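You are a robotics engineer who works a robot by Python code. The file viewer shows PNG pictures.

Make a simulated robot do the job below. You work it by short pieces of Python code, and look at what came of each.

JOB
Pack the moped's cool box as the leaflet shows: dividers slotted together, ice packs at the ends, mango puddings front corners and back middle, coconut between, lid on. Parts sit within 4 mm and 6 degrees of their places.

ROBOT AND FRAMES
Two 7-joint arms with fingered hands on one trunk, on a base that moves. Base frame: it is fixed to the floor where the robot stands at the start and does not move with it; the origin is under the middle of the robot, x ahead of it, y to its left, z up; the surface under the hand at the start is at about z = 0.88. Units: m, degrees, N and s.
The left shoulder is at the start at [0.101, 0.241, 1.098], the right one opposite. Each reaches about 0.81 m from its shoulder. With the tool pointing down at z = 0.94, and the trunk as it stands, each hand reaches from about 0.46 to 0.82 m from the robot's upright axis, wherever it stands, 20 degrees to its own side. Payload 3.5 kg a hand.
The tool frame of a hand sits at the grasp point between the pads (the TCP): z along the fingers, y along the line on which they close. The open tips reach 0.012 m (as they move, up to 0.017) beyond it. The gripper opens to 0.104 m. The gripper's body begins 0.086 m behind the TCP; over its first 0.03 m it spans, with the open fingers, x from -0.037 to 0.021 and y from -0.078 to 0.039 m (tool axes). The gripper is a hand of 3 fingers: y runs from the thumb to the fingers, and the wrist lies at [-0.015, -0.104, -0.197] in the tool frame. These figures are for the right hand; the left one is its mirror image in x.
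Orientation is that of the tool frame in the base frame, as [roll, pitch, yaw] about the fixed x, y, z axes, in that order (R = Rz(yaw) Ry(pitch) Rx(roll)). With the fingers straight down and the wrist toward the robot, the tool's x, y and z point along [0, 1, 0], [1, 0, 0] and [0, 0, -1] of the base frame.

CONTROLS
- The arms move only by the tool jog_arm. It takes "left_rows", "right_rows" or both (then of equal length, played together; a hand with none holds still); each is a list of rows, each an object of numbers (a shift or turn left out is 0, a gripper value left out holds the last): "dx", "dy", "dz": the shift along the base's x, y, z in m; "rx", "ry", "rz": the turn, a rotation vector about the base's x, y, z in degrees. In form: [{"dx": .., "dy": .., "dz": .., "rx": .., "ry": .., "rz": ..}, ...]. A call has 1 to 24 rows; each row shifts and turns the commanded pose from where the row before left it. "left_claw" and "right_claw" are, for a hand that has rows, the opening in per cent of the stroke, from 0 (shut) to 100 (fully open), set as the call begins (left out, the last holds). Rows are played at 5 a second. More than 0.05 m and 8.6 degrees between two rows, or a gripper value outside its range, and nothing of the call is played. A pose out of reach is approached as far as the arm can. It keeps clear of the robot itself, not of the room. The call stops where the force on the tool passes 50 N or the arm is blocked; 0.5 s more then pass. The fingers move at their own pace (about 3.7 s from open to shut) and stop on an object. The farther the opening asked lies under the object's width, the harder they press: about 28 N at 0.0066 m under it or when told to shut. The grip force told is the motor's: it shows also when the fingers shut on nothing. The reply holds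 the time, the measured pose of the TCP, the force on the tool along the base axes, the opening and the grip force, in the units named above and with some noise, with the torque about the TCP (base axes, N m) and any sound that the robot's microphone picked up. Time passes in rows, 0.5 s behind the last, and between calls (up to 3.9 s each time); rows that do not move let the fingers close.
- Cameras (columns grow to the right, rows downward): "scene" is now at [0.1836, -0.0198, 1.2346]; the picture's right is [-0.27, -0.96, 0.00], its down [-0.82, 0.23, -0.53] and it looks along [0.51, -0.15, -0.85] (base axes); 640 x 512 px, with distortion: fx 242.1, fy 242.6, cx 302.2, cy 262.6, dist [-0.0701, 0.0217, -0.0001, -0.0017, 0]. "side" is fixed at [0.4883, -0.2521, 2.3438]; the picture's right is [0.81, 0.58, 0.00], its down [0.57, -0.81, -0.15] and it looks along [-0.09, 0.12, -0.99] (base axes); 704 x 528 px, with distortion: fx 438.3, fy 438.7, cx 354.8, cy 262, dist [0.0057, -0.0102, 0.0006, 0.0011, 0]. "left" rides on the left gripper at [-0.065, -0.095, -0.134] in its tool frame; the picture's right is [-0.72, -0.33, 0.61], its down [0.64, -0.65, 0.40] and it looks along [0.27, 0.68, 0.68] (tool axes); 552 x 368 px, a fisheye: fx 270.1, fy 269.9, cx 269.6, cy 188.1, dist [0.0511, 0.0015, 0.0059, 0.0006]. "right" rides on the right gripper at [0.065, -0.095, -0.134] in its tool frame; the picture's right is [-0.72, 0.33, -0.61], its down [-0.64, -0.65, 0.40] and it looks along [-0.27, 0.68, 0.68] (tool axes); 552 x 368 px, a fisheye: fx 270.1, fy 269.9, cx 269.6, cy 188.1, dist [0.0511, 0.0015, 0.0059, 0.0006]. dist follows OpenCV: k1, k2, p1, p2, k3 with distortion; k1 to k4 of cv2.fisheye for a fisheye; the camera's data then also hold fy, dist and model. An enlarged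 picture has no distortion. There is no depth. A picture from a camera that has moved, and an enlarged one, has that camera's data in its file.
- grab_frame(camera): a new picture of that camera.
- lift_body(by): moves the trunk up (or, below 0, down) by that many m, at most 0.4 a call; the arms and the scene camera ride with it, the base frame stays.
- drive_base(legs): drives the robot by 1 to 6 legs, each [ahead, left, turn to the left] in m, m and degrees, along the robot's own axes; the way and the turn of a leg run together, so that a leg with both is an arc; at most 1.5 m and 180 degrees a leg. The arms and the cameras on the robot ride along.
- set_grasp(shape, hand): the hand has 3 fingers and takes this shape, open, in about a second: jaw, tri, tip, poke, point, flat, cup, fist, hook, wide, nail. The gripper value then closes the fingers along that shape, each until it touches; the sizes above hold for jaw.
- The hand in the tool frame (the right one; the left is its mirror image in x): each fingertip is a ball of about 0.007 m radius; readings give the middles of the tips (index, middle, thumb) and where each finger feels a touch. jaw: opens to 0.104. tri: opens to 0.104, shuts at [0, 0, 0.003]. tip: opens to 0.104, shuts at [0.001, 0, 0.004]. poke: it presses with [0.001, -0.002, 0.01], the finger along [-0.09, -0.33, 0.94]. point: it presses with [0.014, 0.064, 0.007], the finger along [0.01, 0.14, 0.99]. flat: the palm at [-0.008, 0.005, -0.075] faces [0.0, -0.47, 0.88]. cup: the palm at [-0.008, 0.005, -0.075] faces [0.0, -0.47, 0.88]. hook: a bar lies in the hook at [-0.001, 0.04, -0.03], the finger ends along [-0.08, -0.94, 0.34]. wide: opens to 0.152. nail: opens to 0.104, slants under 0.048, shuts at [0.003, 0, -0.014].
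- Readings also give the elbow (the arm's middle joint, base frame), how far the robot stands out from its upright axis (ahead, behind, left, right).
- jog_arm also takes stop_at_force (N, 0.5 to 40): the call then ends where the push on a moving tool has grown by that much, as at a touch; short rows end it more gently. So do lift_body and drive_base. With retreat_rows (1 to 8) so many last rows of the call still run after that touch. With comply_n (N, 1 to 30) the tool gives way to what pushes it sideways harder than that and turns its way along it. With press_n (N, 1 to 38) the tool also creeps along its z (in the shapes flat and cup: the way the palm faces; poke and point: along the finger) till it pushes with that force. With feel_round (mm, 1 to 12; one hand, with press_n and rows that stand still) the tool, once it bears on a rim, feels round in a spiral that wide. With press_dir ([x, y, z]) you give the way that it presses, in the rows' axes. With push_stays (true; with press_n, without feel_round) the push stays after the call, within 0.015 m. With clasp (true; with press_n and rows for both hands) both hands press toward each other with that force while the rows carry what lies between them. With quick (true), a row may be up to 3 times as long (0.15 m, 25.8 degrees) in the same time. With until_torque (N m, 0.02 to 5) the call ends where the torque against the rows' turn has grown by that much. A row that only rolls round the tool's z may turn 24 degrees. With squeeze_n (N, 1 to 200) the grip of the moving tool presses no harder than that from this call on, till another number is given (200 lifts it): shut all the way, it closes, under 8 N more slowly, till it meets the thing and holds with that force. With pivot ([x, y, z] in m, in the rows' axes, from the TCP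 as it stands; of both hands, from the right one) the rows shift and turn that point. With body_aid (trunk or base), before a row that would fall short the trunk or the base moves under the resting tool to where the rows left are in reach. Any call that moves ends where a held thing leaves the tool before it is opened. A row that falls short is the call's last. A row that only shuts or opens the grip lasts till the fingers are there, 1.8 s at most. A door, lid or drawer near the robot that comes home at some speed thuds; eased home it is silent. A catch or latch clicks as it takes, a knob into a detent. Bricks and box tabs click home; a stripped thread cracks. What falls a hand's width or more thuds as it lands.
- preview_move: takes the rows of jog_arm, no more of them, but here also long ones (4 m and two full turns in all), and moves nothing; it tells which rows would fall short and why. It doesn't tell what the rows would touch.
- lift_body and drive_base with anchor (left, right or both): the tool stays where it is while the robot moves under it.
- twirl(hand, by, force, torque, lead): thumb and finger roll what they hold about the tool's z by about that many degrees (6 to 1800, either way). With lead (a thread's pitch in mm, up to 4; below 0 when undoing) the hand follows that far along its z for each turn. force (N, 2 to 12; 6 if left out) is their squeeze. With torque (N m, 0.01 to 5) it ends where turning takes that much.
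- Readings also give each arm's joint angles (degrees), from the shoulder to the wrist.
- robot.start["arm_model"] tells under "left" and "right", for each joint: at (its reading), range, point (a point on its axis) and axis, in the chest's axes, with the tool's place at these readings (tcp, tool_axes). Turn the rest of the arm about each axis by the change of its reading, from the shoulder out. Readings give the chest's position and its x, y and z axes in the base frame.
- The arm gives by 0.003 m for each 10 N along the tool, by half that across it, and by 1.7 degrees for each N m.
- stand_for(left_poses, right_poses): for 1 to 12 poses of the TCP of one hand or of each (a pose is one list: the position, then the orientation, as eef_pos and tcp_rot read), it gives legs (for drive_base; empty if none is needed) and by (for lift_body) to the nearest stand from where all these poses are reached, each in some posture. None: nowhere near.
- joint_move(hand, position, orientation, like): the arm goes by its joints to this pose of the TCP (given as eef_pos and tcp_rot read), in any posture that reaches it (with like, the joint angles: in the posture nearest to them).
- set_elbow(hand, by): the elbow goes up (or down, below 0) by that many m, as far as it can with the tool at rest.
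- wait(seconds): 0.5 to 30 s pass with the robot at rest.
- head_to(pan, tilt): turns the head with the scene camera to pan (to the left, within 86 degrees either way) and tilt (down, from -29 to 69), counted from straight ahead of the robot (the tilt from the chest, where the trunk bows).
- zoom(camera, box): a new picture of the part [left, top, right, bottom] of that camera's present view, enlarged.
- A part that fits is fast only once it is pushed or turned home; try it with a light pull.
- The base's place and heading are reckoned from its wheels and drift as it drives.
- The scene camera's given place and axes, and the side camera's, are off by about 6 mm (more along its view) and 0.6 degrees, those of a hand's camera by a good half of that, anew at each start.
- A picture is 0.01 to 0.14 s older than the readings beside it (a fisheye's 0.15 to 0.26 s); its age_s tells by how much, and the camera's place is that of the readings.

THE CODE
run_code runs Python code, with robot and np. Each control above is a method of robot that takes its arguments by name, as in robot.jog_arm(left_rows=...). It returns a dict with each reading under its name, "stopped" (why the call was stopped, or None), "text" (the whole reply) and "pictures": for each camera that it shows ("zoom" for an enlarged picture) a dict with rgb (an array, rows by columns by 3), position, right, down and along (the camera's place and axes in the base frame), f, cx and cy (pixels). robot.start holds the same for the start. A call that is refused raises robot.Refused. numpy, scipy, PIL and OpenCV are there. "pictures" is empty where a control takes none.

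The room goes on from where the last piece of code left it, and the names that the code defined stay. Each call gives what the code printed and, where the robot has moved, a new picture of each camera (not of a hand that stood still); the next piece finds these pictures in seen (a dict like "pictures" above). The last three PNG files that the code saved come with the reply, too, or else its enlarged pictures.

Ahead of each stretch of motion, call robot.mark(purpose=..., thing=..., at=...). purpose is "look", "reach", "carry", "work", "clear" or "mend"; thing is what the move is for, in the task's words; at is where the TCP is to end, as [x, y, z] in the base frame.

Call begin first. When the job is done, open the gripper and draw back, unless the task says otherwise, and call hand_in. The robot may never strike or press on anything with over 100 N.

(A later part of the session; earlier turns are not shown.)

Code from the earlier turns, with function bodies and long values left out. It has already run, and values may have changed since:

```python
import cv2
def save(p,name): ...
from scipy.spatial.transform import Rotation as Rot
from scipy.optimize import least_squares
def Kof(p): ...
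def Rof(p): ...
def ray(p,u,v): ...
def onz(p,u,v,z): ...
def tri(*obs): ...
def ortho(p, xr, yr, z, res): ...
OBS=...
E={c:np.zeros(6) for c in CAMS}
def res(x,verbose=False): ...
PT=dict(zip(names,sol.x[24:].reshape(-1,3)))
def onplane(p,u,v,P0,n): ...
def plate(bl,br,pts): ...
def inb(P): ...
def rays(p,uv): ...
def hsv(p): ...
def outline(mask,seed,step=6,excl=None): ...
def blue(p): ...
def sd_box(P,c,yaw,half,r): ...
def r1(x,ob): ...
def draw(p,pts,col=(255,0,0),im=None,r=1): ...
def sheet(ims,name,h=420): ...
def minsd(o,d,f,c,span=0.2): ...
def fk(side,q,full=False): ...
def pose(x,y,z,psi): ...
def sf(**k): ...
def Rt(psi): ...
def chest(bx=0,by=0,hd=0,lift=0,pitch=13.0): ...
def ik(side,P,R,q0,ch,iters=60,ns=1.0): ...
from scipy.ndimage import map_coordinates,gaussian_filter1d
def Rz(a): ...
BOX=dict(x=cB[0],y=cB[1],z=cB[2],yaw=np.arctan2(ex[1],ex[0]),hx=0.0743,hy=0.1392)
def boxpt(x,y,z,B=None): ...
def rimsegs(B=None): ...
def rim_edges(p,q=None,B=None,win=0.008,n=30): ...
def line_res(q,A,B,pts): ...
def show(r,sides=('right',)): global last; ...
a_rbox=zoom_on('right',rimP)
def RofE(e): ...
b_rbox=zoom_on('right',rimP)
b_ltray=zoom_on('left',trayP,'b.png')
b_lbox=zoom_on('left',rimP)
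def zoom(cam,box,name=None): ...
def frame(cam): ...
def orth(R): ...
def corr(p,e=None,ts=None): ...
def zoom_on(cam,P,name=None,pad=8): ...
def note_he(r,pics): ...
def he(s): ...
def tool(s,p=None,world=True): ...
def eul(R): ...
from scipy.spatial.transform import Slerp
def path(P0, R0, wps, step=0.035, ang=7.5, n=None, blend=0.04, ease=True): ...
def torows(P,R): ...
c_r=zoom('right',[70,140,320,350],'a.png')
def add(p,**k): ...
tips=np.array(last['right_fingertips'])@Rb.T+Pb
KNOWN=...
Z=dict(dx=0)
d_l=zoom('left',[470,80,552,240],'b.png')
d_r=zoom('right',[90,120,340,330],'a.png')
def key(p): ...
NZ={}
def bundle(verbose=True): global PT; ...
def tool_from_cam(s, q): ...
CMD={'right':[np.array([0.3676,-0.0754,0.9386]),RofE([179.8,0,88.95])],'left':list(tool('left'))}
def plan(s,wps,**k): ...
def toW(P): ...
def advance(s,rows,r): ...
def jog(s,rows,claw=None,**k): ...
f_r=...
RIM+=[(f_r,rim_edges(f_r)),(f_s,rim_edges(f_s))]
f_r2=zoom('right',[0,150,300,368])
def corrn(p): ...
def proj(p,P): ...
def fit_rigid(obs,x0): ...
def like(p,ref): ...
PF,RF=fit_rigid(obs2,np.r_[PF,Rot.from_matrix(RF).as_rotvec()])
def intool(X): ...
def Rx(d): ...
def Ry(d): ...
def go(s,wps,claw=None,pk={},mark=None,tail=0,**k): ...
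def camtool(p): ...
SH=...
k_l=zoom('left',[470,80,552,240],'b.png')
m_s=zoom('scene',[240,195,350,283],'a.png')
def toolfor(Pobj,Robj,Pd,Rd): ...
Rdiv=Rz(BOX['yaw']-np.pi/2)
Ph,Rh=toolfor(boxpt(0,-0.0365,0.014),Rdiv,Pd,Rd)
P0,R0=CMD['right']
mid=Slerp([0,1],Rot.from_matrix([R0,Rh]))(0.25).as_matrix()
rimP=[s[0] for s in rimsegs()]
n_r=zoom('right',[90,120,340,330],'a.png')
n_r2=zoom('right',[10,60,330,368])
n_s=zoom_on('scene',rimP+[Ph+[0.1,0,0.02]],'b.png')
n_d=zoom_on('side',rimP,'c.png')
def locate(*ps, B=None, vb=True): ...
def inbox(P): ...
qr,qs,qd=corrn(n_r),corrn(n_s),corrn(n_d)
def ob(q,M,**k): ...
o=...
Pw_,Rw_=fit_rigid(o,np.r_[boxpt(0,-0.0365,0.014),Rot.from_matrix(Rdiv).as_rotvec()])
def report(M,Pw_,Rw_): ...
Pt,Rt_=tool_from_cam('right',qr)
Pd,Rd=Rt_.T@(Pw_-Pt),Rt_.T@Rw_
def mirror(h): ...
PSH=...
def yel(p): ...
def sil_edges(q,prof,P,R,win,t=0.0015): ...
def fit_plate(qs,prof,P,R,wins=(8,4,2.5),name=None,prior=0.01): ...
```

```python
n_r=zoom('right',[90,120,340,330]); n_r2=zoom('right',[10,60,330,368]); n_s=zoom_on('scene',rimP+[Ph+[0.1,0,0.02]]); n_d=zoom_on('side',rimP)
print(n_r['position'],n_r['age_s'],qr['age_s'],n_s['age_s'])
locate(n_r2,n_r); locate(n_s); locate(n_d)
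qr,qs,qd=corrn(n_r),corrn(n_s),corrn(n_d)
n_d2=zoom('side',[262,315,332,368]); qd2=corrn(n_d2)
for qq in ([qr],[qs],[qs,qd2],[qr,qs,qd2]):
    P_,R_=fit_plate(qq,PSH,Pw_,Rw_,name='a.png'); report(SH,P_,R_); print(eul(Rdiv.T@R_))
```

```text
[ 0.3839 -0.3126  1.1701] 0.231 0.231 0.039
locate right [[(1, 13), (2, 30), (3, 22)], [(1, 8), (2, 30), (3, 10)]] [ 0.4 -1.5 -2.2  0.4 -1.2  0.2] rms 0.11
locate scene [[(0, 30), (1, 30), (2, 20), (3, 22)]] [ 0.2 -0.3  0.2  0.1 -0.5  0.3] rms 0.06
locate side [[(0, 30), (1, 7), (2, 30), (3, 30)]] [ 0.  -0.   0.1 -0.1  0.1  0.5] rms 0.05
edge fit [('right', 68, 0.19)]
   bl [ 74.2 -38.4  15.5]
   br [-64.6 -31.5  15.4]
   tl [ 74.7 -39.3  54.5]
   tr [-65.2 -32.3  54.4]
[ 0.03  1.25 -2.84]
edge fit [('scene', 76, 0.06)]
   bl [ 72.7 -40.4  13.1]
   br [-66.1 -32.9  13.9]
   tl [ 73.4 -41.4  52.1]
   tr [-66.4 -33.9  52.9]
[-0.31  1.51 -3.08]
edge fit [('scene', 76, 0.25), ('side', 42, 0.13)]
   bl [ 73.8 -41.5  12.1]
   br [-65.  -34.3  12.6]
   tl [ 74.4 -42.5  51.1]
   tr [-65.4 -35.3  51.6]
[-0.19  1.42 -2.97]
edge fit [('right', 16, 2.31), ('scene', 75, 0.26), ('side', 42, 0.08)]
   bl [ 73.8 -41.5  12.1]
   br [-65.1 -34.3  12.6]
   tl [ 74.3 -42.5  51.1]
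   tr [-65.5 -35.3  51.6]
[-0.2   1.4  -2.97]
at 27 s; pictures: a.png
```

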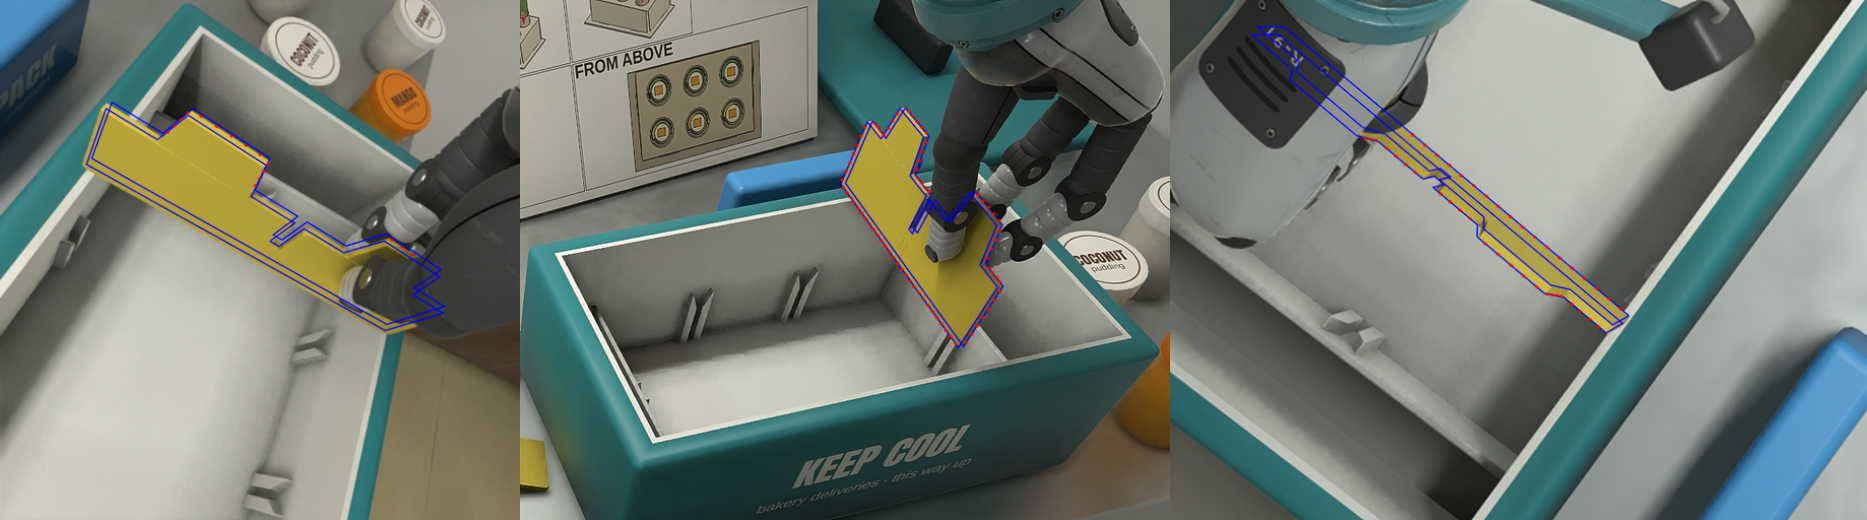

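```python
def unlag(ps,d):
    for p in ps: p['position']=p['position']+np.array(d); p.pop('key',None)
unlag([c_r],np.array([0,-0.38,0.92])*0.0059); unlag([d_r],[0,0,0.0022]); unlag([f_r,f_r2],np.array([0,0.49,0.87])*0.006); unlag([n_r,n_r2],[0.0003,0.0029,0.0031])
KNOWN=[(p,u,v,P+(np.array([0,-0.38,0.92])*0.0059 if p is c_r else 0),s) for p,u,v,P,s in KNOWN if not (P is tips[2] or np.allclose(P,tips[2]))]
drop=[a_rbox,b_rbox,b_ltray,b_lbox]
RIM=[(p,e) for p,e in RIM if not any(p is d for d in drop)]
for n in OBS: OBS[n]=[o for o in OBS[n] if not any(o[0] is d for d in drop)]
RIM+=[(p,rim_edges(p)) for p in (n_r2,n_s)]
bundle()
for n in PT:
    if n[1]=='_' or n[:4] in('tray',) or n=='cardA': print(n,PT[n])
print({k:np.round(v*1000,1) for k,v in NZ.items() if k[0]=='right'})
locate(n_d); qr,qs,qd2=corrn(n_r),corrn(n_s),corrn(n_d2)
for qq in ([qr],[qs,qd2],[qr,qs,qd2]):
    P_,R_=fit_plate(qq,PSH,P_,R_); report(SH,P_,R_); print(eul(Rdiv.T@R_))
Pt,Rt_=tool_from_cam('right',qr); print('tool',Pt,eul(Rt_),toW(last['right_eef_pos']))
```

```text
trayNL side 0 [-1.9 -0.8]
f_tl scene 1 [0.3 1.8]
f_R2 scene 1 [ 2.2 -0.5]
rollC right 0 [-1.8 -0.2]
tip right [-2.7  3.5 -3.6]
tip right [-2.1  3.9 -3.8]
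tip left [ 0.2 -0.8  0.7]
tip left [-0.9 -1.2  0.6]
scene [-3.5 -5.6  6. ] [ 0.09 -0.45  0.03] [1.1 1.1 1.5]
side [-1.2  0.8  0.6] [-0.24 -0.29 -0.08] [2.7 2.6 3.2]
left [-0.9 -4.   2.1] [ 0.2  -0.13 -0.09] [1.4 1.4 1.6]
right [ 0.6 -0.   1.6] [-0.07 -0.47 -0.09] [1.1 0.9 1.4]
BOX [ 0.3316 -0.3509  0.9828 -0.0113  0.0746  0.139 ] -0.6447117393920383 [0.0011 0.001  0.0015 0.0026 0.0002 0.0004]
stand 1 [-0.0012  0.0008  0.0012]
trayFL [0.3831 0.0783 0.8855]
trayFR [ 0.3803 -0.161   0.8855]
trayNR [ 0.2711 -0.16    0.8848]
trayNL [0.2736 0.0792 0.8855]
cardA [0.564  0.2005 0.8828]
f_tl [0.3692 0.0291 0.9238]
f_L1 [0.3679 0.0079 0.9459]
f_L2 [ 0.3676 -0.0177  0.9458]
f_R1 [ 0.3677 -0.0652  0.9449]
m_tl [0.3286 0.0296 0.9243]
m_L1 [0.328  0.0085 0.9456]
m_L2 [ 0.3278 -0.0172  0.9452]
m_R1 [ 0.3276 -0.0648  0.9444]
m_R2 [ 0.3271 -0.0905  0.9446]
m_tr [ 0.3265 -0.111   0.9254]
l_1 [ 0.2872 -0.0273  0.9462]
l_2 [ 0.2872 -0.0536  0.9449]
l_tr [ 0.2859 -0.1475  0.9263]
f_R2 [ 0.3673 -0.0913  0.9447]
f_tr [ 0.3667 -0.1118  0.925 ]
l_tl [0.2885 0.0669 0.9244]
{('right', (np.float64(0.1778), np.float64(-0.285), np.float64(1.3632))): array([-0.8,  0.2,  3.9, -0.9, -1. ,  0.6]), ('right', (np.float64(0.1789), np.float64(-0.2853), np.float64(1.481))): array([ 0.4, -0.1, -1.1, -0.5,  0.2, -0.3]), ('right', (np.float64(0.2681), np.float64(-0.0101), np.float64(1.1209))): array([-1.7, -0.9,  0.3, -0.1, -0.1,  2.6]), ('right', (np.float64(0.2753), np.float64(-0.0091), np.float64(1.0719))): array([ 0.5,  1.1, -0.3,  0.7,  0.6, -1.8]), ('right', (np.float64(0.3304), np.float64(-0.2844), np.float64(1.3615))): array([ 1.2, -0.5, -1.4, -2.6, -1. ,  0.9]), ('right', (np.float64(0.3649), np.float64(-0.2964), np.float64(1.1787))): array([ 1.2, -0.1, -1. ,  1.8, -0.6, -3.8]), ('right', (np.float64(0.3839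), np.float64(-0.3126), np.float64(1.1701))): array([ 0.4, -1.5, -2.2,  0.4, -1.2,  0.2]), ('right', (np.float64(0.2681), np.float64(-0.0123), np.float64(1.1263))): array([-5.5, -0.5,  1.5, -0.2, -0.1,  2.4]), ('right', (np.float64(0.2753), np.float64(-0.0091), np.float64(1.0741))): array([ 0.3,  1.6, -0.4,  0.5,  0.3, -1.6]), ('right', (np.float64(0.3649), np.float64(-0.2935), np.float64(1.1839))): array([ 0. ,  0.9,  1.6,  1.6, -0.5, -2.7]), ('right', (np.float64(0.3842), np.float64(-0.3097), np.float64(1.1732))): array([ 0.3, -1.4, -0.8,  0. ,  0.2,  0.7])}
locate side [[(0, 30), (1, 7), (2, 30), (3, 30)]] [ 0.  -0.   0.1 -0.   0.1  0.2] rms 0.05
edge fit [('right', 68, 0.18)]
   bl [ 74.1 -38.1  15.2]
   br [-64.7 -31.1  15.3]
   tl [ 74.6 -38.9  54.2]
   tr [-65.2 -31.9  54.3]
[-0.03  1.13 -2.83]
edge fit [('scene', 76, 0.25), ('side', 42, 0.18)]
   bl [ 73.8 -41.5  12. ]
   br [-65.  -34.3  12.6]
   tl [ 74.4 -42.5  51. ]
   tr [-65.4 -35.2  51.6]
[-0.24  1.39 -2.96]
edge fit [('right', 7, 1.01), ('scene', 76, 0.23), ('side', 42, 0.1)]
   bl [ 73.7 -41.5  12.1]
   br [-65.1 -34.2  12.6]
   tl [ 74.3 -42.5  51.1]
   tr [-65.5 -35.2  51.6]
[-0.21  1.41 -2.97]
tool [ 0.3037 -0.3859  1.0378] [-178.56   -0.34  -11.38] [ 0.3006 -0.3888  1.0348]
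at 27 s; pictures: none, as the robot has not moved
```

```python
unlag([c_r],-np.array([0,-0.38,0.92])*0.0059)
KNOWN=[(p,u,v,P-(np.array([0,-0.38,0.92])*0.0059 if p is c_r else 0),s) for p,u,v,P,s in KNOWN]
bundle(False); locate(n_d); qs,qd2=corrn(n_s),corrn(n_d2); P_,R_=fit_plate([qs,qd2],PSH,P_,R_); report(SH,P_,R_)
Rdiv=Rz(BOX['yaw']-np.pi/2); rimP=[s[0] for s in rimsegs()]
def held(s,P,R): Pt,Rt_=CMD[s]; return Rt_.T@(P-Pt),Rt_.T@R
def look_plate(prof,M,Pd,Rd,Rref,cams=('right','scene','side'),s='right'):
    Pt,Rt_=CMD[s]; P,R=Rt_@Pd+Pt,Rt_@Rd; pts=np.array([(0,*a) for a in prof])@R.T+P; qs=[]
    for c in cams:
        if c==s: a=zoom(c,[10,60,330,368]); b=zoom(c,[90,120,340,330] if prof is PSH else [90,130,400,368]); locate(a,b)
        else: a=zoom_on(c,rimP); b=zoom_on(c,pts,pad=10); locate(a)
        qs.append(corrn(b))
    for qq in ([qs[0]],qs[1:],qs):
        P2,R2=fit_plate(qq,prof,P,R,wins=(14,8,4,2.5) if len(qq)<3 else (8,5,3),name='a.png' if len(qq)==3 else None)
        print('   centre',np.round(inbox(P2)*1000,1),eul(Rref.T@R2))
        if len(qq)==1: P,R=P2,R2
    report(M,P2,R2); return P2,R2
Pd,Rd=held('right',P_,R_)
r=go('right',[toolfor(boxpt(0,-0.0365,0.004),Rdiv,Pd,Rd)],pk=dict(n=3),tail=1,mark=('carry','short divider'))
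P_,R_=look_plate(PSH,SH,Pd,Rd,Rdiv)
```

```text
scene [-3.8 -5.6  6.6] [ 0.09 -0.46  0.03] [1.1 1.  1.5]
side [-0.8  0.2  2.5] [-0.27 -0.29 -0.1 ] [2.6 2.5 3. ]
left [-0.8 -4.   2.7] [ 0.18 -0.12 -0.09] [1.3 1.3 1.6]
right [ 0.4 -0.1  1.1] [-0.07 -0.46 -0.09] [0.9 0.9 1.3]
BOX [ 0.3322 -0.3504  0.9828 -0.0111  0.0745  0.1389] -0.6384047821744449 [0.001  0.001  0.0014 0.0025 0.0002 0.0003]
stand 1 [-0.0006  0.0006  0.0011]
locate side [[(0, 30), (1, 7), (2, 30), (3, 30)]] [ 0.  -0.   0.  -0.   0.1  0.2] rms 0.05
edge fit [('scene', 76, 0.24), ('side', 44, 0.2)]
   bl [ 73.8 -41.5  12. ]
   br [-65.  -34.2  12.6]
   tl [ 74.4 -42.4  51. ]
   tr [-65.4 -35.1  51.6]
t 27.7 stopped: None
  right [0.2961, -0.39, 1.0272] [-179.9, -0.9, -8.8] F [0.7, 0.6, -0.3] T [-0.01, 0.04, -0.02] w 0.0 gf 7.1
   q [120.2, 53.7, -120.0, 107.4, -100.1, 107.0, -32.7] elbow [0.0944, -0.4696, 1.2892] tips [[0.0063, 0.005, 0.0038], [-0.0097, 0.0076, 0.0033], [-0.0006, -0.0091, 0.004]]
   right_touch [[0.0062, -0.001, 0.0039], [-0.0103, 0.001, 0.0026], [0.0009, -0.0035, 0.0029]]
   right joints allow a turn about the tool's z of [230.0, -120.0]
   cmd [ 0.2956 -0.3889  1.0281] [-179.95   -0.95   -8.75] meas [ 0.2975 -0.3896  1.0272] [-179.96   -0.9    -8.66] diff mm [ 1.9 -0.7 -0.9]
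locate right [[(1, 13), (2, 29), (3, 21)], [(1, 8), (2, 29), (3, 11)]] [  0.9  -1.3  -1.6 -10.7   0.9   3. ] rms 0.12
locate scene [[(0, 30), (1, 30), (2, 19), (3, 21)]] [-0.1 -0.2  0.1 -0.3 -0.2  0.3] rms 0.06
locate side [[(0, 30), (1, 7), (2, 30), (3, 30)]] [ 0.  -0.   0.  -0.   0.1  0.2] rms 0.05
edge fit [('right', 68, 0.17)]
   centre [ -0.1 -37.4   6.1] [ 0.08  0.15 -0.91]
edge fit [('scene', 76, 0.22), ('side', 44, 0.13)]
   centre [ -0.3 -37.9   5. ] [ 0.13 -0.01 -0.61]
edge fit [('right', 70, 0.78), ('scene', 76, 0.19), ('side', 46, 0.2)]
   centre [ -0.2 -37.9   5. ] [ 0.14 -0.03 -0.66]
   bl [ 69.3 -38.7   5.7]
   br [-69.7 -37.1   5.4]
   tl [ 69.7 -38.6  44.7]
   tr [-70.3 -37.   44.4]
at 28 s; pictures: scene, right, side, a.png
```

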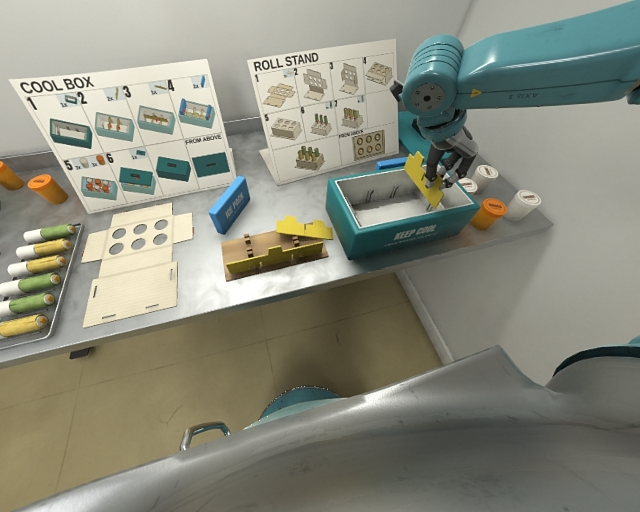

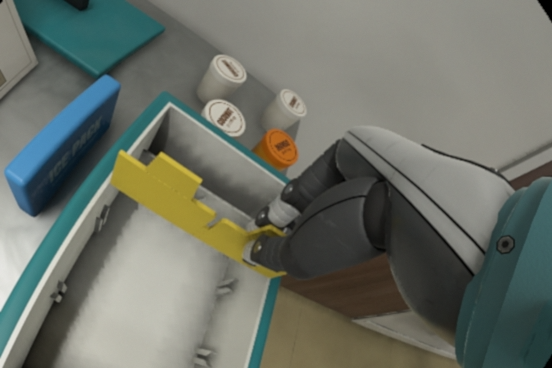

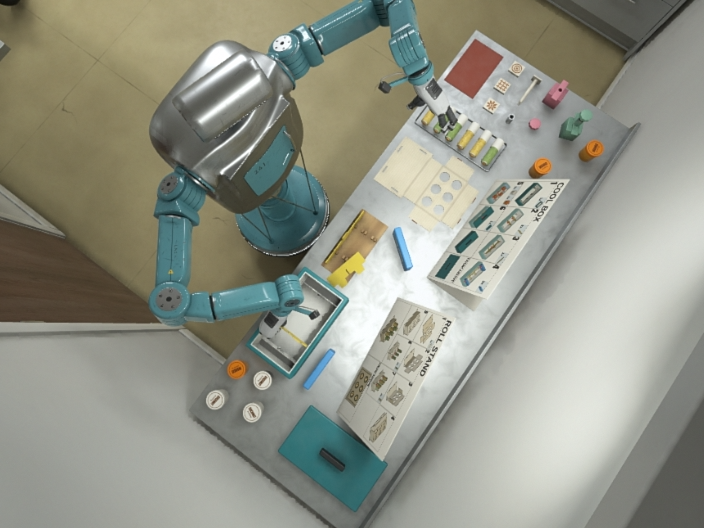

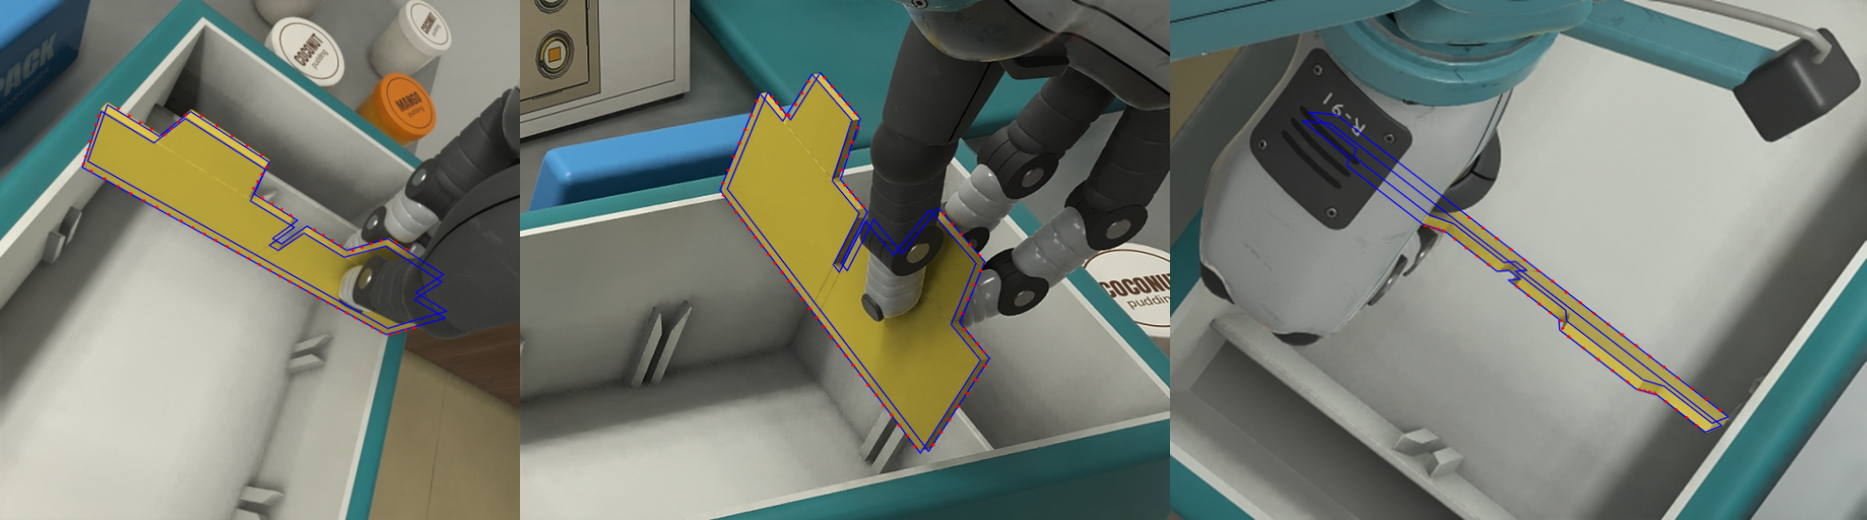

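```python
Pd,Rd=held('right',P_,R_)
Rv=Rz(np.radians(-0.3))@Rdiv
r=go('right',[toolfor(boxpt(0,-0.0367,-0.02),Rv,Pd,Rd),toolfor(boxpt(0,-0.0367,-0.0875),Rv,Pd,Rd)],pk=dict(n=18,blend=0),tail=2,mark=('carry','short divider'),stop_at_force=4)
P_,R_=look_plate(PSH,SH,Pd,Rd,Rdiv)
```

```text
t 32.1 stopped: None
  right [0.2974, -0.3894, 0.9356] [-179.9, -0.9, -8.4] F [0.1, -0.1, -1.5] T [-0.02, 0.03, 0.0] w 0.0 gf 7.5
   q [109.0, 51.1, -124.0, 104.9, -107.0, 96.8, -27.1] elbow [0.1113, -0.4634, 1.2492] tips [[0.0063, 0.005, 0.0038], [-0.0113, 0.0064, 0.0032], [-0.0007, -0.0083, 0.0033]]
   left_mean force [-0.09, -0.08, -0.28]
   right_mean force [0.53, 0.16, 0.0]
   right_touch [[0.0062, -0.001, 0.0046], [-0.0107, 0.0013, 0.0029], [0.0014, -0.0022, 0.003]]
   right joints allow a turn about the tool's z of [230.0, -120.0]
   cmd [ 0.2959 -0.388   0.9356] [-179.94   -0.81   -8.4 ] meas [ 0.2972 -0.3886  0.935 ] [-179.86   -0.88   -8.3 ] diff mm [ 1.2 -0.6 -0.6]
locate right [[(2, 22), (3, 15)], [(2, 6)]] [-0.4 -2.2 -1.2 -1.8  0.8  0.9] rms 0.08
locate scene [[(0, 30), (1, 30), (2, 30), (3, 17)]] [-0.  -0.2  0.1 -0.3 -0.3  0.2] rms 0.08
locate side [[(0, 30), (1, 15), (2, 30), (3, 30)]] [ 0.  -0.   0.  -0.   0.1  0.2] rms 0.05
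edge fit [('right', 57, 0.16)]
   centre [ -0.3 -39.5 -92.4] [ 0.19  2.58 -0.07]
edge fit [('scene', 41, 0.03), ('side', 25, 0.11)]
   centre [ -1.1 -36.  -86.3] [-0.26  1.34 -0.27]
edge fit [('right', 55, 0.14), ('scene', 37, 0.16)]
   centre [  0.2 -37.6 -88.2] [-0.09  1.56 -0.17]
   bl [ 69.7 -37.8 -87.8]
   br [-69.3 -37.4 -87.6]
   tl [ 70.3 -38.8 -48.9]
   tr [-69.7 -38.4 -48.6]
at 32 s; pictures: scene, right, side, a.png
```

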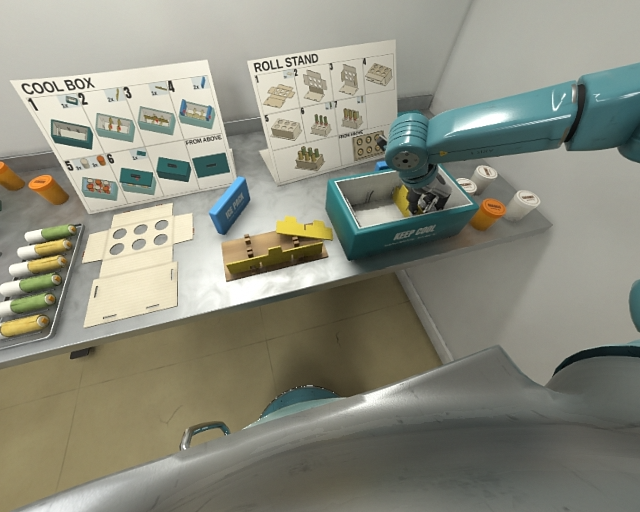

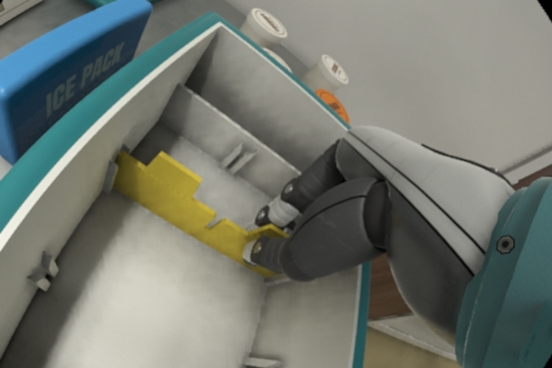

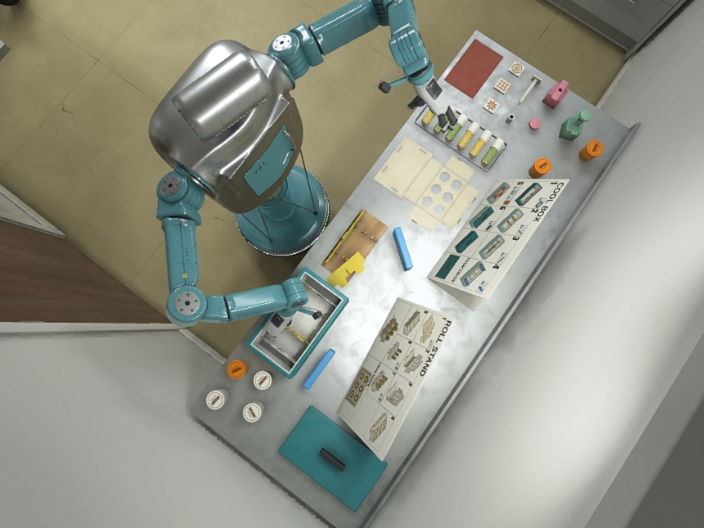

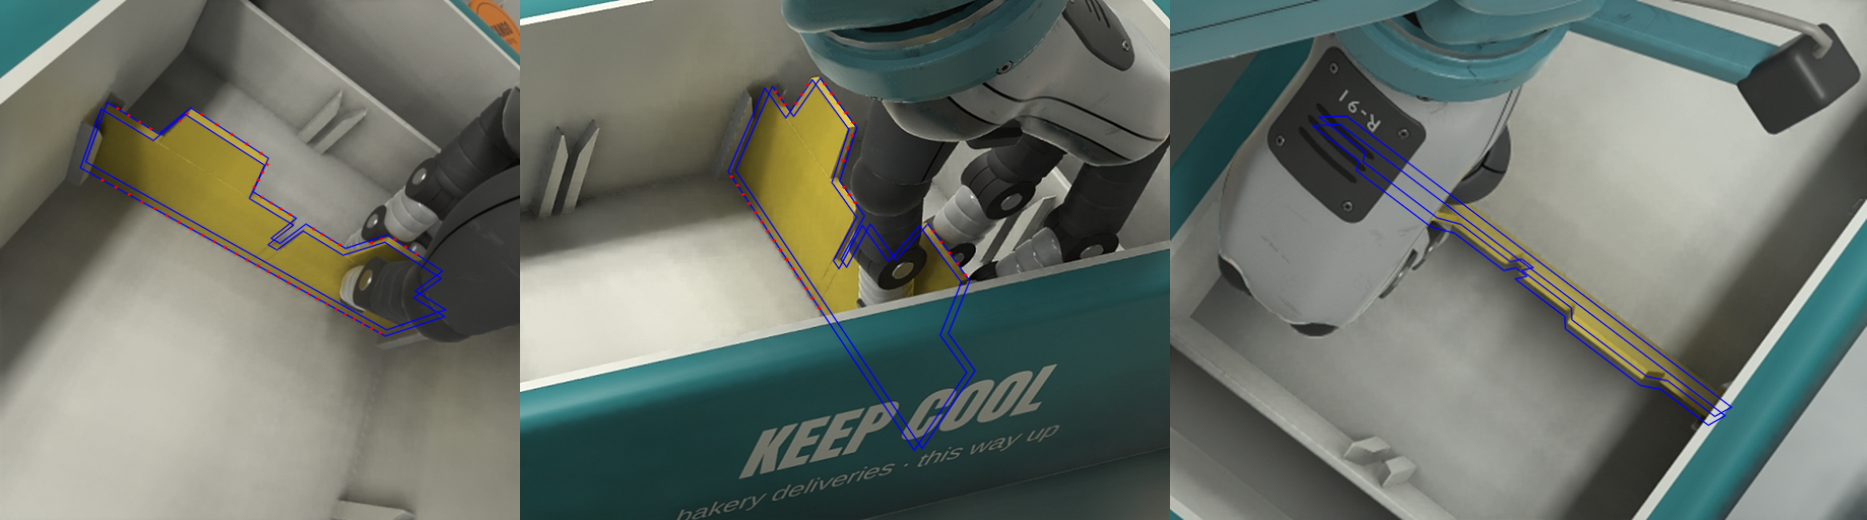

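```python
h_s=zoom('scene',[255,200,345,272],'a.png'); h_d=zoom('side',[305,230,385,300],'b.png'); h_l=zoom('left',[490,70,552,170],'c.png')
locate(zoom_on('scene',rimP))
qs,qd,ql=corrn(h_s),corrn(h_d),like(h_l,d_l)
n_=-0.0015
o=[(qd,(n_,0.07,0.0395),(508,230)),(qd,(n_,0.0495,0.0595),(502,295)),(qd,(n_,0.0235,0.0595),(456,333)),(qd,(n_,-0.0235,0.0595),(376,400)),(qd,(n_,-0.0495,0.0595),(331,437)),(qd,(n_,-0.07,0.0395),(269,431)),(qd,(n_,-0.0695,0.0005),(213,363)),(qd,(n_,0.0695,0.0005),(451,163)),
(like(m_s,h_s),(n_,-0.07,0.0395),(536,192)),(like(m_s,h_s),(n_,-0.0695,0.0005),(541,261)),(like(k_l,d_l),(n_,0.07,0.0395),(324,190)),(like(k_l,d_l),(n_,0.0495,0.0595),(336,155)),(like(k_l,d_l),(n_,0.0235,0.0595),(398,134)),(like(k_l,d_l),(n_,0.0695,0.0005),(397,233))]
PF,RF=fit_rigid(o,np.r_[PF,Rot.from_euler('xyz',[0,85,-20],degrees=True).as_rotvec()]); print(PF); print(RF)
for nm,m in dict(botL=(0.0015,0.07,0),botR=(0.0015,-0.07,0),topL=(0.0015,0.07,0.04),topR=(0.0015,-0.07,0.04),tabL=(0.0015,0.0365,0.05),tabLtop=(0.0015,0.0365,0.06),tabRtop=(0.0015,-0.0365,0.06),cg=(0.0015,0,0.025)).items(): print(nm,RF@m+PF)
print('tray',onz(qd,170,262,0.8855),onz(like(k_l,d_l),85,387,0.8855),onz(like(k_l,d_l),290,524,0.8855))
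print('blocks',[onz(qd,u,v,0.898) for u,v in [(560,41),(573,51),(557,68),(544,60),(581,59),(593,68),(579,87),(567,78)]])
```

```text
locate scene [[(0, 30), (1, 30), (2, 30), (3, 17)]] [-0.  -0.2  0.1 -0.3 -0.3  0.2] rms 0.08
res [-0.   0.5 -0.6  0.3  0.3 -0.1 -0.7  0.4 -0.2  0.5 -1.8  0.8 -0.7  0.3 -0.6 -0.1 -3.5  0.5 -1.6 -1.6 -0.2  0.7  1.1 -0.2 -0.3 -0.5 -0.2  0.3]
[ 0.3331 -0.1199  0.9   ]
[[-0.0083  0.263   0.9648]
 [ 0.2211  0.9414 -0.2547]
 [-0.9752  0.2112 -0.066 ]]
botL [ 0.3514 -0.0537  0.9134]
botR [ 0.3146 -0.1855  0.8838]
topL [ 0.39   -0.0638  0.9107]
topR [ 0.3532 -0.1956  0.8811]
tabL [ 0.3909 -0.0979  0.903 ]
tabLtop [ 0.4005 -0.1005  0.9023]
tabRtop [ 0.3813 -0.1692  0.8869]
cg [ 0.3572 -0.1259  0.8969]
tray [ 0.273  -0.1599  0.8855] [0.3809 0.0795 0.8855] [0.2729 0.0786 0.8855]
blocks [array([0.3579, 0.021 , 0.898 ]), array([0.3653, 0.0207, 0.898 ]), array([0.3639, 0.0102, 0.898 ]), array([0.3571, 0.0098, 0.898 ]), array([0.3703, 0.0198, 0.898 ]), array([0.377 , 0.0195, 0.898 ]), array([0.3769, 0.0088, 0.898 ]), array([0.3702, 0.0091, 0.898 ])]
at 32 s; pictures: a.png, b.png, c.png
```

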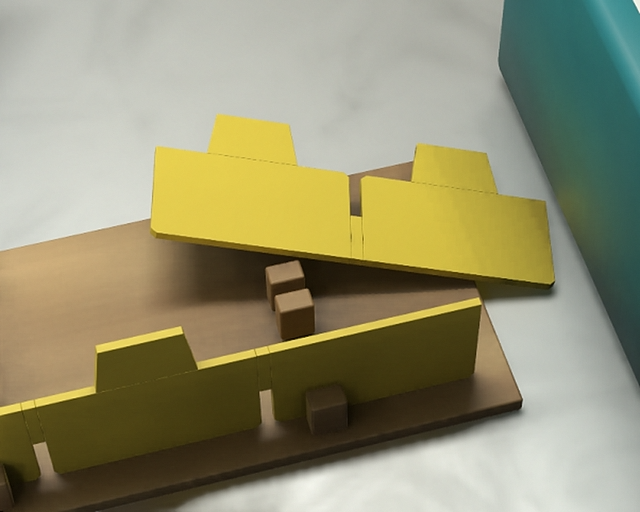

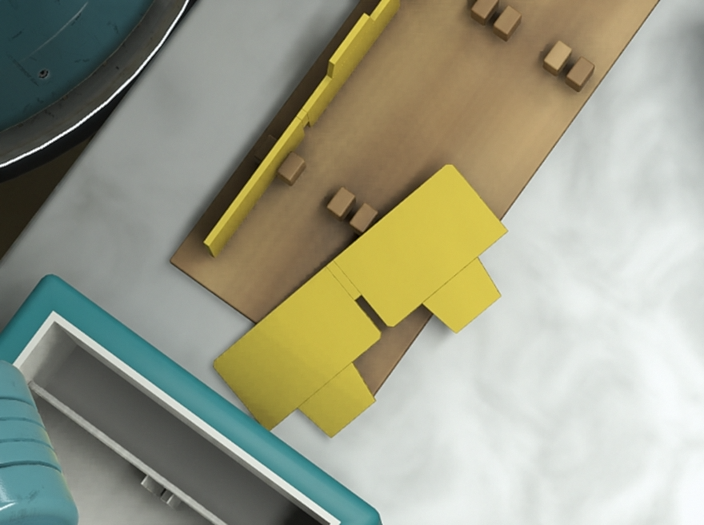

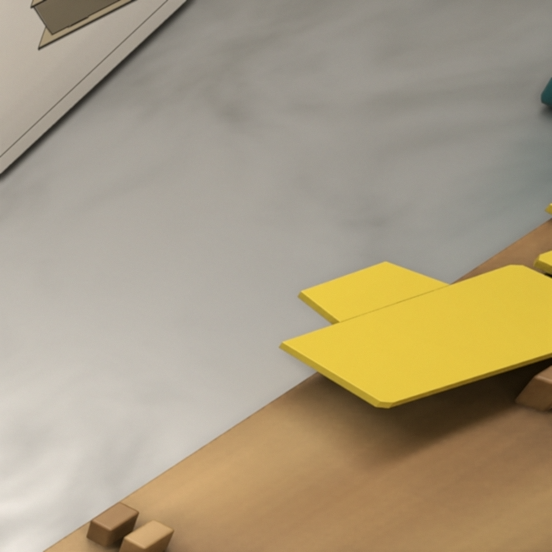

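```python
CH=(np.array(last['chest axes']).T,np.array(last['chest position'])); qR=last['right_joint angles']; qL=last['left_joint angles']
n_,s_,h_=RF.T
RL=np.stack([s_,h_,n_],1); PL=PF+RF@[-0.003,0.034,0.03]
q,m,e,pts=ik('left',PL,RL,qL,CH); print('left grasp',PL,eul(RL),np.round(q),m,e,pts[3],pts[5])
qLg=q
for al in (50,60):
    R=Rt(75)@Rx(al); q,m,e,pts=ik('right',[0.385,-0.095,0.913],R,qR,CH); print('A',al,np.round(q),m,e,pts[3])
out=[]
for P in [(0.36,-0.03,1.06),(0.42,-0.03,1.08),(0.36,-0.10,1.08)]:
  for psi in (25,40,55,70):
    for gam in (20,35,50,65):
        RLh=Rt(psi)@Rx(-gam); s2,h2,n2=RLh.T; RRh=np.stack([s2,n2,-h2],1)
        a=ik('left',np.array(P)+0.034*s2,RLh,qLg,CH,iters=40); b=ik('right',np.array(P)-0.031*s2+0.01*h2,RRh,qR,CH,iters=40)
        out.append((min(a[1],b[1])-1000*(a[2]+b[2]),P,psi,gam,np.round(a[0]),np.round(b[0]),np.round(a[3][5],2),np.round(b[3][5],2)))
out.sort(key=lambda t:-t[0])
for t in out[:10]: print(round(t[0]),*t[1:])
```

```text
left grasp [ 0.371  -0.0962  0.9082] [-176.13  -12.19   74.39] [ 84.  -9. -96.  68.  44. -78.  66.] 14.246234154061767 4.0511732392098794e-15 [0.1939 0.165  1.1549] [ 0.2759 -0.099   1.1106]
A 50 [  89.    3. -101.   30.  -75.   87. -139.] 26.154787753968613 1.7697227816596384e-09 [ 0.2068 -0.2305  1.1768]
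A 60 [  85.   -9. -101.    1.  -71.   98. -155.] -1.225021592111915 0.02102671921740027 [ 0.1941 -0.1656  1.16  ]
40 (0.36, -0.03, 1.06) 25 20 [ 86.  31. -78.  94.  86. -40.  -5.] [102.  32. -98.  80. -53.  75. -73.] [0.33 0.14 1.21] [ 0.39 -0.19  1.23]
35 (0.36, -0.1, 1.08) 25 20 [ 92.  20. -82.  88.  82. -39.   3.] [ 106.   41. -101.   81.  -49.   80.  -80.] [0.33 0.07 1.23] [ 0.39 -0.26  1.25]
34 (0.36, -0.1, 1.08) 25 35 [ 86.  26. -84.  94.  74. -21.   7.] [ 113.   38. -104.   87.  -60.   81.  -70.] [0.32 0.1  1.18] [ 0.36 -0.22  1.28]
34 (0.36, -0.03, 1.06) 25 50 [ 78.  40. -86.  98.  12.   7.  63.] [ 116.   22. -106.   87.  -69.   81.  -54.] [0.31 0.19 1.11] [ 0.34 -0.1   1.29]
33 (0.36, -0.03, 1.06) 40 35 [ 85.  39. -88. 111.  29. -27.  55.] [ 110.   23. -105.   73.  -57.   82.  -84.] [0.27 0.15 1.16] [ 0.4  -0.14  1.26]
33 (0.36, -0.03, 1.06) 40 50 [ 71.  42. -81. 111. -13. -19.  83.] [ 116.   20. -107.   81.  -68.   82.  -73.] [0.26 0.17 1.11] [ 0.36 -0.1   1.29]
32 (0.36, -0.1, 1.08) 70 65 [ 64.  17. -88. 112. -43. -73.  89.] [ 120.   28. -108.   90.  -81.   82. -101.] [0.17 0.02 1.07] [ 0.34 -0.14  1.31]
32 (0.42, -0.03, 1.08) 25 20 [ 89.  23. -75.  75.  98. -45. -22.] [ 104.   21. -101.   55.  -47.   83.  -84.] [0.39 0.14 1.23] [ 0.45 -0.19  1.25]
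32 (0.42, -0.03, 1.08) 25 35 [ 77.  28. -66.  81. 101. -33. -32.] [ 110.   18. -104.   61.  -57.   83.  -76.] [0.38 0.17 1.18] [ 0.42 -0.15  1.28]
32 (0.36, -0.1, 1.08) 25 50 [ 80.  29. -86.  96.  15.  -1.  61.] [ 120.   32. -108.   91.  -68.   83.  -60.] [0.31 0.12 1.13] [ 0.34 -0.17  1.31]
at 32 s; pictures: none, as the robot has not moved
```

```python
def both(lr,rr,lc=None,rc=None,**k):
    n=max(len(lr),len(rr)); lr=lr+[Z]*(n-len(lr)); rr=rr+[Z]*(n-len(rr))
    pv=robot.preview_move(left_rows=lr,right_rows=rr)['text']
    if not pv.startswith('every'): print(pv); raise Exception('not in reach')
    a=dict(left_rows=lr,right_rows=rr)
    if lc is not None: a['left_claw']=lc
    if rc is not None: a['right_claw']=rc
    r=show(robot.jog_arm(**a,**k),('left','right')); advance('left',lr,r); advance('right',rr,r); return r
CMD['left']=[(tool('left')[0]+toW(last['left_eef_pos']))/2,tool('left')[1]]
RL=orth(np.stack([s_,h_,n_],1)); PL=PF+RF@[-0.0015,0.036,0.030]; hovL=PL-0.03*RL[:,2]
P0,R0=CMD['right']
rr=[Z]*3+plan('right',[(P0+[0,0,0.08],R0),([0.35,-0.35,1.12],Rt(60))],n=14,blend=0.04)
ll=plan('left',[(PL-0.13*RL[:,2]+[0,0.04,0],RL),(PL-0.07*RL[:,2],RL),(hovL,RL)],n=17,blend=0.06)+[Z]
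robot.mark(purpose='mend',thing='fallen short divider',at=list(hovL))
r=both(ll,rr,lc=73,rc=18)
p_l=zoom('left',[200,120,450,345],'a.png'); p_s=zoom('scene',[255,190,355,272],'b.png'); p_b=zoom_on('scene',rimP,'c.png')
```

```text
t 36.5 stopped: None
  left [0.3731, -0.1041, 0.9383] [-176.5, -12.1, 74.3] F [0.4, -0.1, -0.3] T [-0.01, 0.02, -0.04] w 0.0791 gf 0.1
   q [86.6, -9.5, -93.1, 68.8, 45.9, -80.8, 64.2] elbow [0.1985, 0.1616, 1.1704] tips [[-0.0059, 0.0449, 0.004], [0.011, 0.0452, 0.0034], [0.0001, -0.0458, 0.0035]]
  right [0.3514, -0.3521, 1.1184] [179.8, 0.1, 59.9] F [0.3, 0.2, -1.0] T [-0.04, 0.0, 0.0] w 0.0194 gf 0.1
   q [132.5, 62.8, -115.3, 113.6, -109.2, 82.8, -100.4] elbow [0.0436, -0.496, 1.3057] tips [[0.0063, 0.016, 0.0037], [-0.0113, 0.0162, 0.004], [-0.0003, -0.0174, 0.0021]]
   left joints allow a turn about the tool's z of [80.0, -30.0]
   right joints allow a turn about the tool's z of [120.0, -50.0]
   cmd [ 0.3717 -0.1006  0.9364] [-176.13  -12.19   74.39] meas [ 0.3722 -0.1026  0.9381] [-176.5   -12.07   74.39] diff mm [ 0.5 -2.   1.7]
   cmd [ 0.35 -0.35  1.12] [180.  -0.  60.] meas [ 0.3523 -0.3514  1.1186] [179.87   0.14  59.95] diff mm [ 2.3 -1.4 -1.4]
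at 37 s; pictures: scene, right, left, side, a.png, b.png, c.png
```

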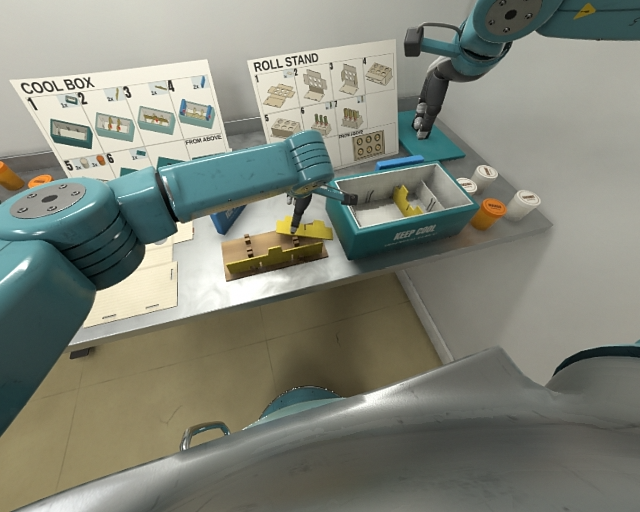

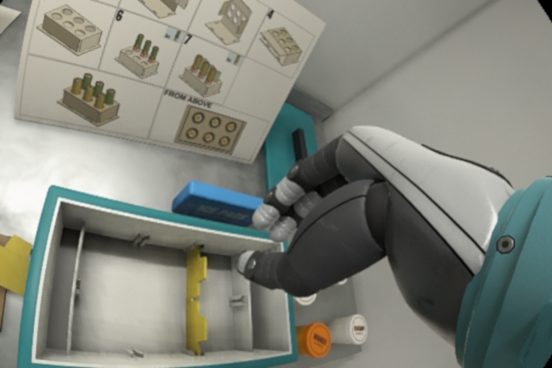

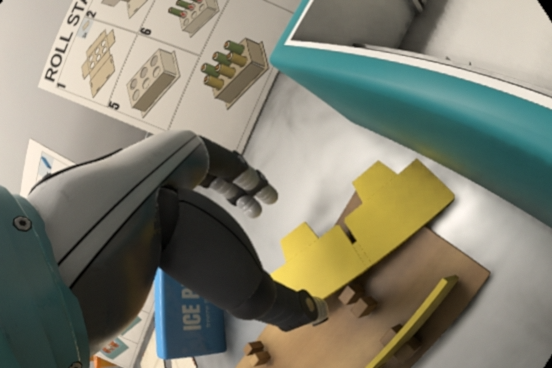

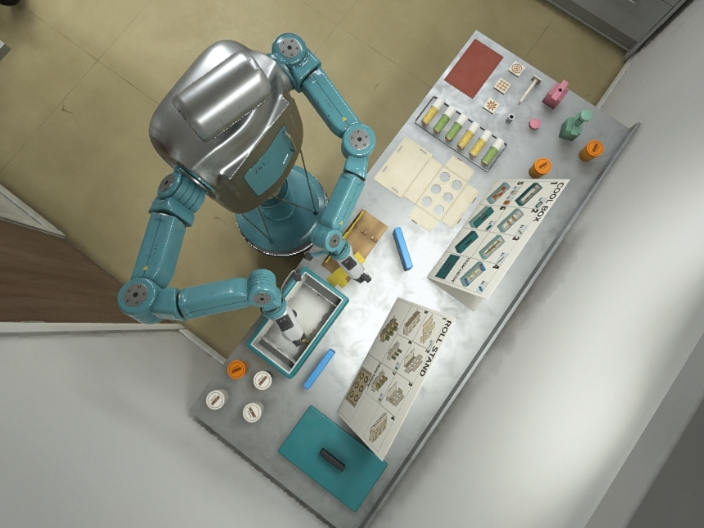

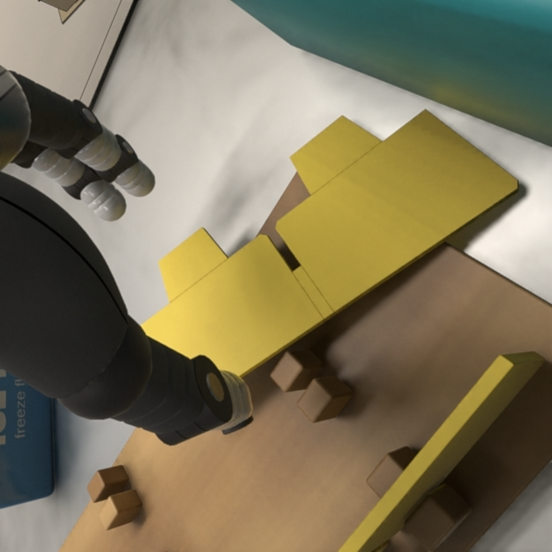

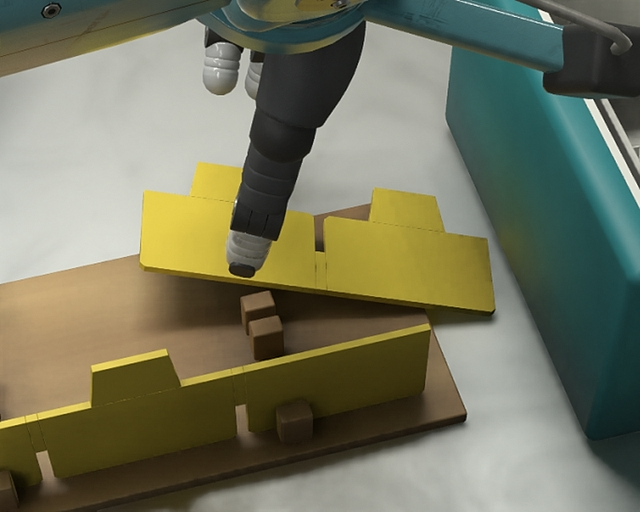

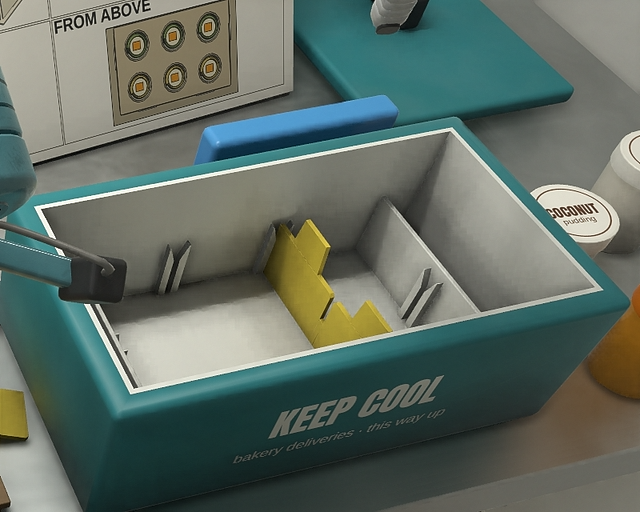

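```python
locate(p_b); qs=corrn(p_s); ql=corr(p_l)
TOP={k:(-0.0015,*v[1:]) for k,v in SH.items()}
ol=ob(ql,TOP,L1=(159,263),L2=(204,227),R1=(290,157),R2=(343,115),tr=(426,109),br=(519,183))
os_=ob(qs,TOP,tl=(143,191),L1=(197,163),R1=(374,188),R2=(436,196),tr=(487,239),br=(494,311),bl=(139,266))
od=[x for x in o if x[0] is qd]
PF,RF=fit_rigid(os_+od+[x for x in o if x[0]['cam']=='left'],np.r_[PF,Rot.from_matrix(RF).as_rotvec()]); print(PF,RF)
def relocate(p,obs,P,R):
    def rs(x):
        q=corr(p,E[p['cam']]+x); return np.r_[np.concatenate([proj(q,R@np.array(m)+P)[0]-uv for _,m,uv in obs])/0.8,x/np.r_[[0.003]*3,[0.005]*3]]
    s=least_squares(rs,np.zeros(6),x_scale=0.002); print(np.round(s.x*1000,1),np.round(s.fun[:-6],1)); return corr(p,E[p['cam']]+s.x)
ql=relocate(p_l,ol,PF,RF); qs=relocate(p_s,os_,PF,RF)
inpl=lambda X:np.round(RF.T@(X-PF)*1000,1)
for nm,oo in dict(mid=[(ql,111,205),(qs,220,79)],idx=[(ql,141,182),(qs,262,82)],thumb=[(ql,227,399),(qs,247,246)]).items():
    X,rs=tri(*oo); print(nm,inpl(X),rs)
Pt,Rt_=tool_from_cam('left',ql); print('tool',Pt,eul(Rt_),inpl(Pt)); print([inpl(Rt_@t+Pt) for t in np.array(last['left_fingertips'])]); print('by reading',inpl(np.array([0.3722,-0.1026,0.9381])))
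print('block',[tri(*oo) for oo in ([(ql,270,376),(qs,244,309)],[(ql,297,404),(qs,252,334)])], 'long tr',tri((ql,500,356),(qs,429,323)))
```

```text
locate scene [[(0, 19), (1, 30), (2, 30), (3, 30)]] [-0.1 -0.3  0.1 -0.2 -0.3  0.3] rms 0.08
res [ 0.3 -0.3 -0.5 -0.7 -1.  -0.4 -1.9  0.3 -1.2 -0.6 -0.9 -0.2  0.8 -1.3 -0.3  0.6 -0.9  0.5  0.  -0.  -0.9  0.4 -0.4  0.4 -1.9  0.7 -0.7  0.2 -0.8  0.1 -0.1
  1.4  1.2  0.4 -0.3  0.2 -0.6  1.4]
[ 0.3329 -0.1198  0.899 ] [[-0.0012  0.2631  0.9648]
 [ 0.2218  0.9408 -0.2563]
 [-0.9751  0.2137 -0.0595]]
[-3.  -0.3 -0.1  2.8 -1.   2.4] [ 0.8 -1.1 -0.9  0.1 -0.   0.6 -0.2  0.1 -0.7 -0.3  0.7  0.4]
[ 1.1 -0.8  2.2 -0.3 -2.8  1.1] [ 0.2  0.3 -0.4 -0.4 -0.2 -0.2 -1.   0.7  0.1 -0.4  0.5  0.5  0.7 -0.5]
mid [-31.6  45.3  76.6] [0.0005, 0.0005]
idx [-31.9  28.5  76.4] [0.0007, 0.0007]
thumb [-33.6  33.7 -14. ] [0.0009, 0.0009]
tool [ 0.3739 -0.1013  0.9404] [-176.58  -12.13   74.22] [-36.3  37.   32.3]
[array([-32.4,  31. ,  77.2]), array([-32.9,  47.9,  77.5]), array([-32.7,  37.2, -13.5])]
by reading [-34.4  34.9  31.1]
block [(array([ 0.3358, -0.0891,  0.8994]), [0.0024, 0.0024]), (array([ 0.3237, -0.0891,  0.8986]), [0.0021, 0.0021])] long tr (array([ 0.2876, -0.1468,  0.9276]), [0.0001, 0.0001])
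at 37 s; pictures: none, as the robot has not moved
```

```python
P0,R0=CMD['left']; g=P0+RF@[0.0332,0.0008,-0.001]
r=go('left',[(g,R0)],claw=67,pk=dict(n=7),tail=2,mark=('mend','fallen short divider'),stop_at_force=4)
p_l=zoom('left',[200,120,450,345],'a.png'); p_s=zoom('scene',[255,190,355,272],'b.png'); p_d=zoom('side',[305,230,385,300],'c.png')
```

```text
t 38.6 stopped: None
  left [0.372, -0.0938, 0.9047] [-176.5, -12.1, 74.3] F [0.4, 0.7, -1.1] T [0.01, 0.01, -0.02] w 0.0717 gf 0.0
   q [81.0, -7.8, -92.2, 69.2, 40.1, -79.8, 63.8] elbow [0.1905, 0.1712, 1.1389] tips [[-0.0068, 0.042, 0.004], [0.0109, 0.0413, 0.0042], [0.0002, -0.0433, 0.0032]]
   left_mean force [-0.33, 0.04, -0.05]
   right_mean force [0.0, -0.01, -0.42]
   left joints allow a turn about the tool's z of [80.0, -30.0]
   cmd [ 0.3709 -0.0922  0.9042] [-176.13  -12.19   74.39] meas [ 0.3711 -0.0922  0.9049] [-176.41  -12.05   74.31] diff mm [0.2 0.  0.6]
at 39 s; pictures: scene, left, side, a.png, b.png, c.png
```

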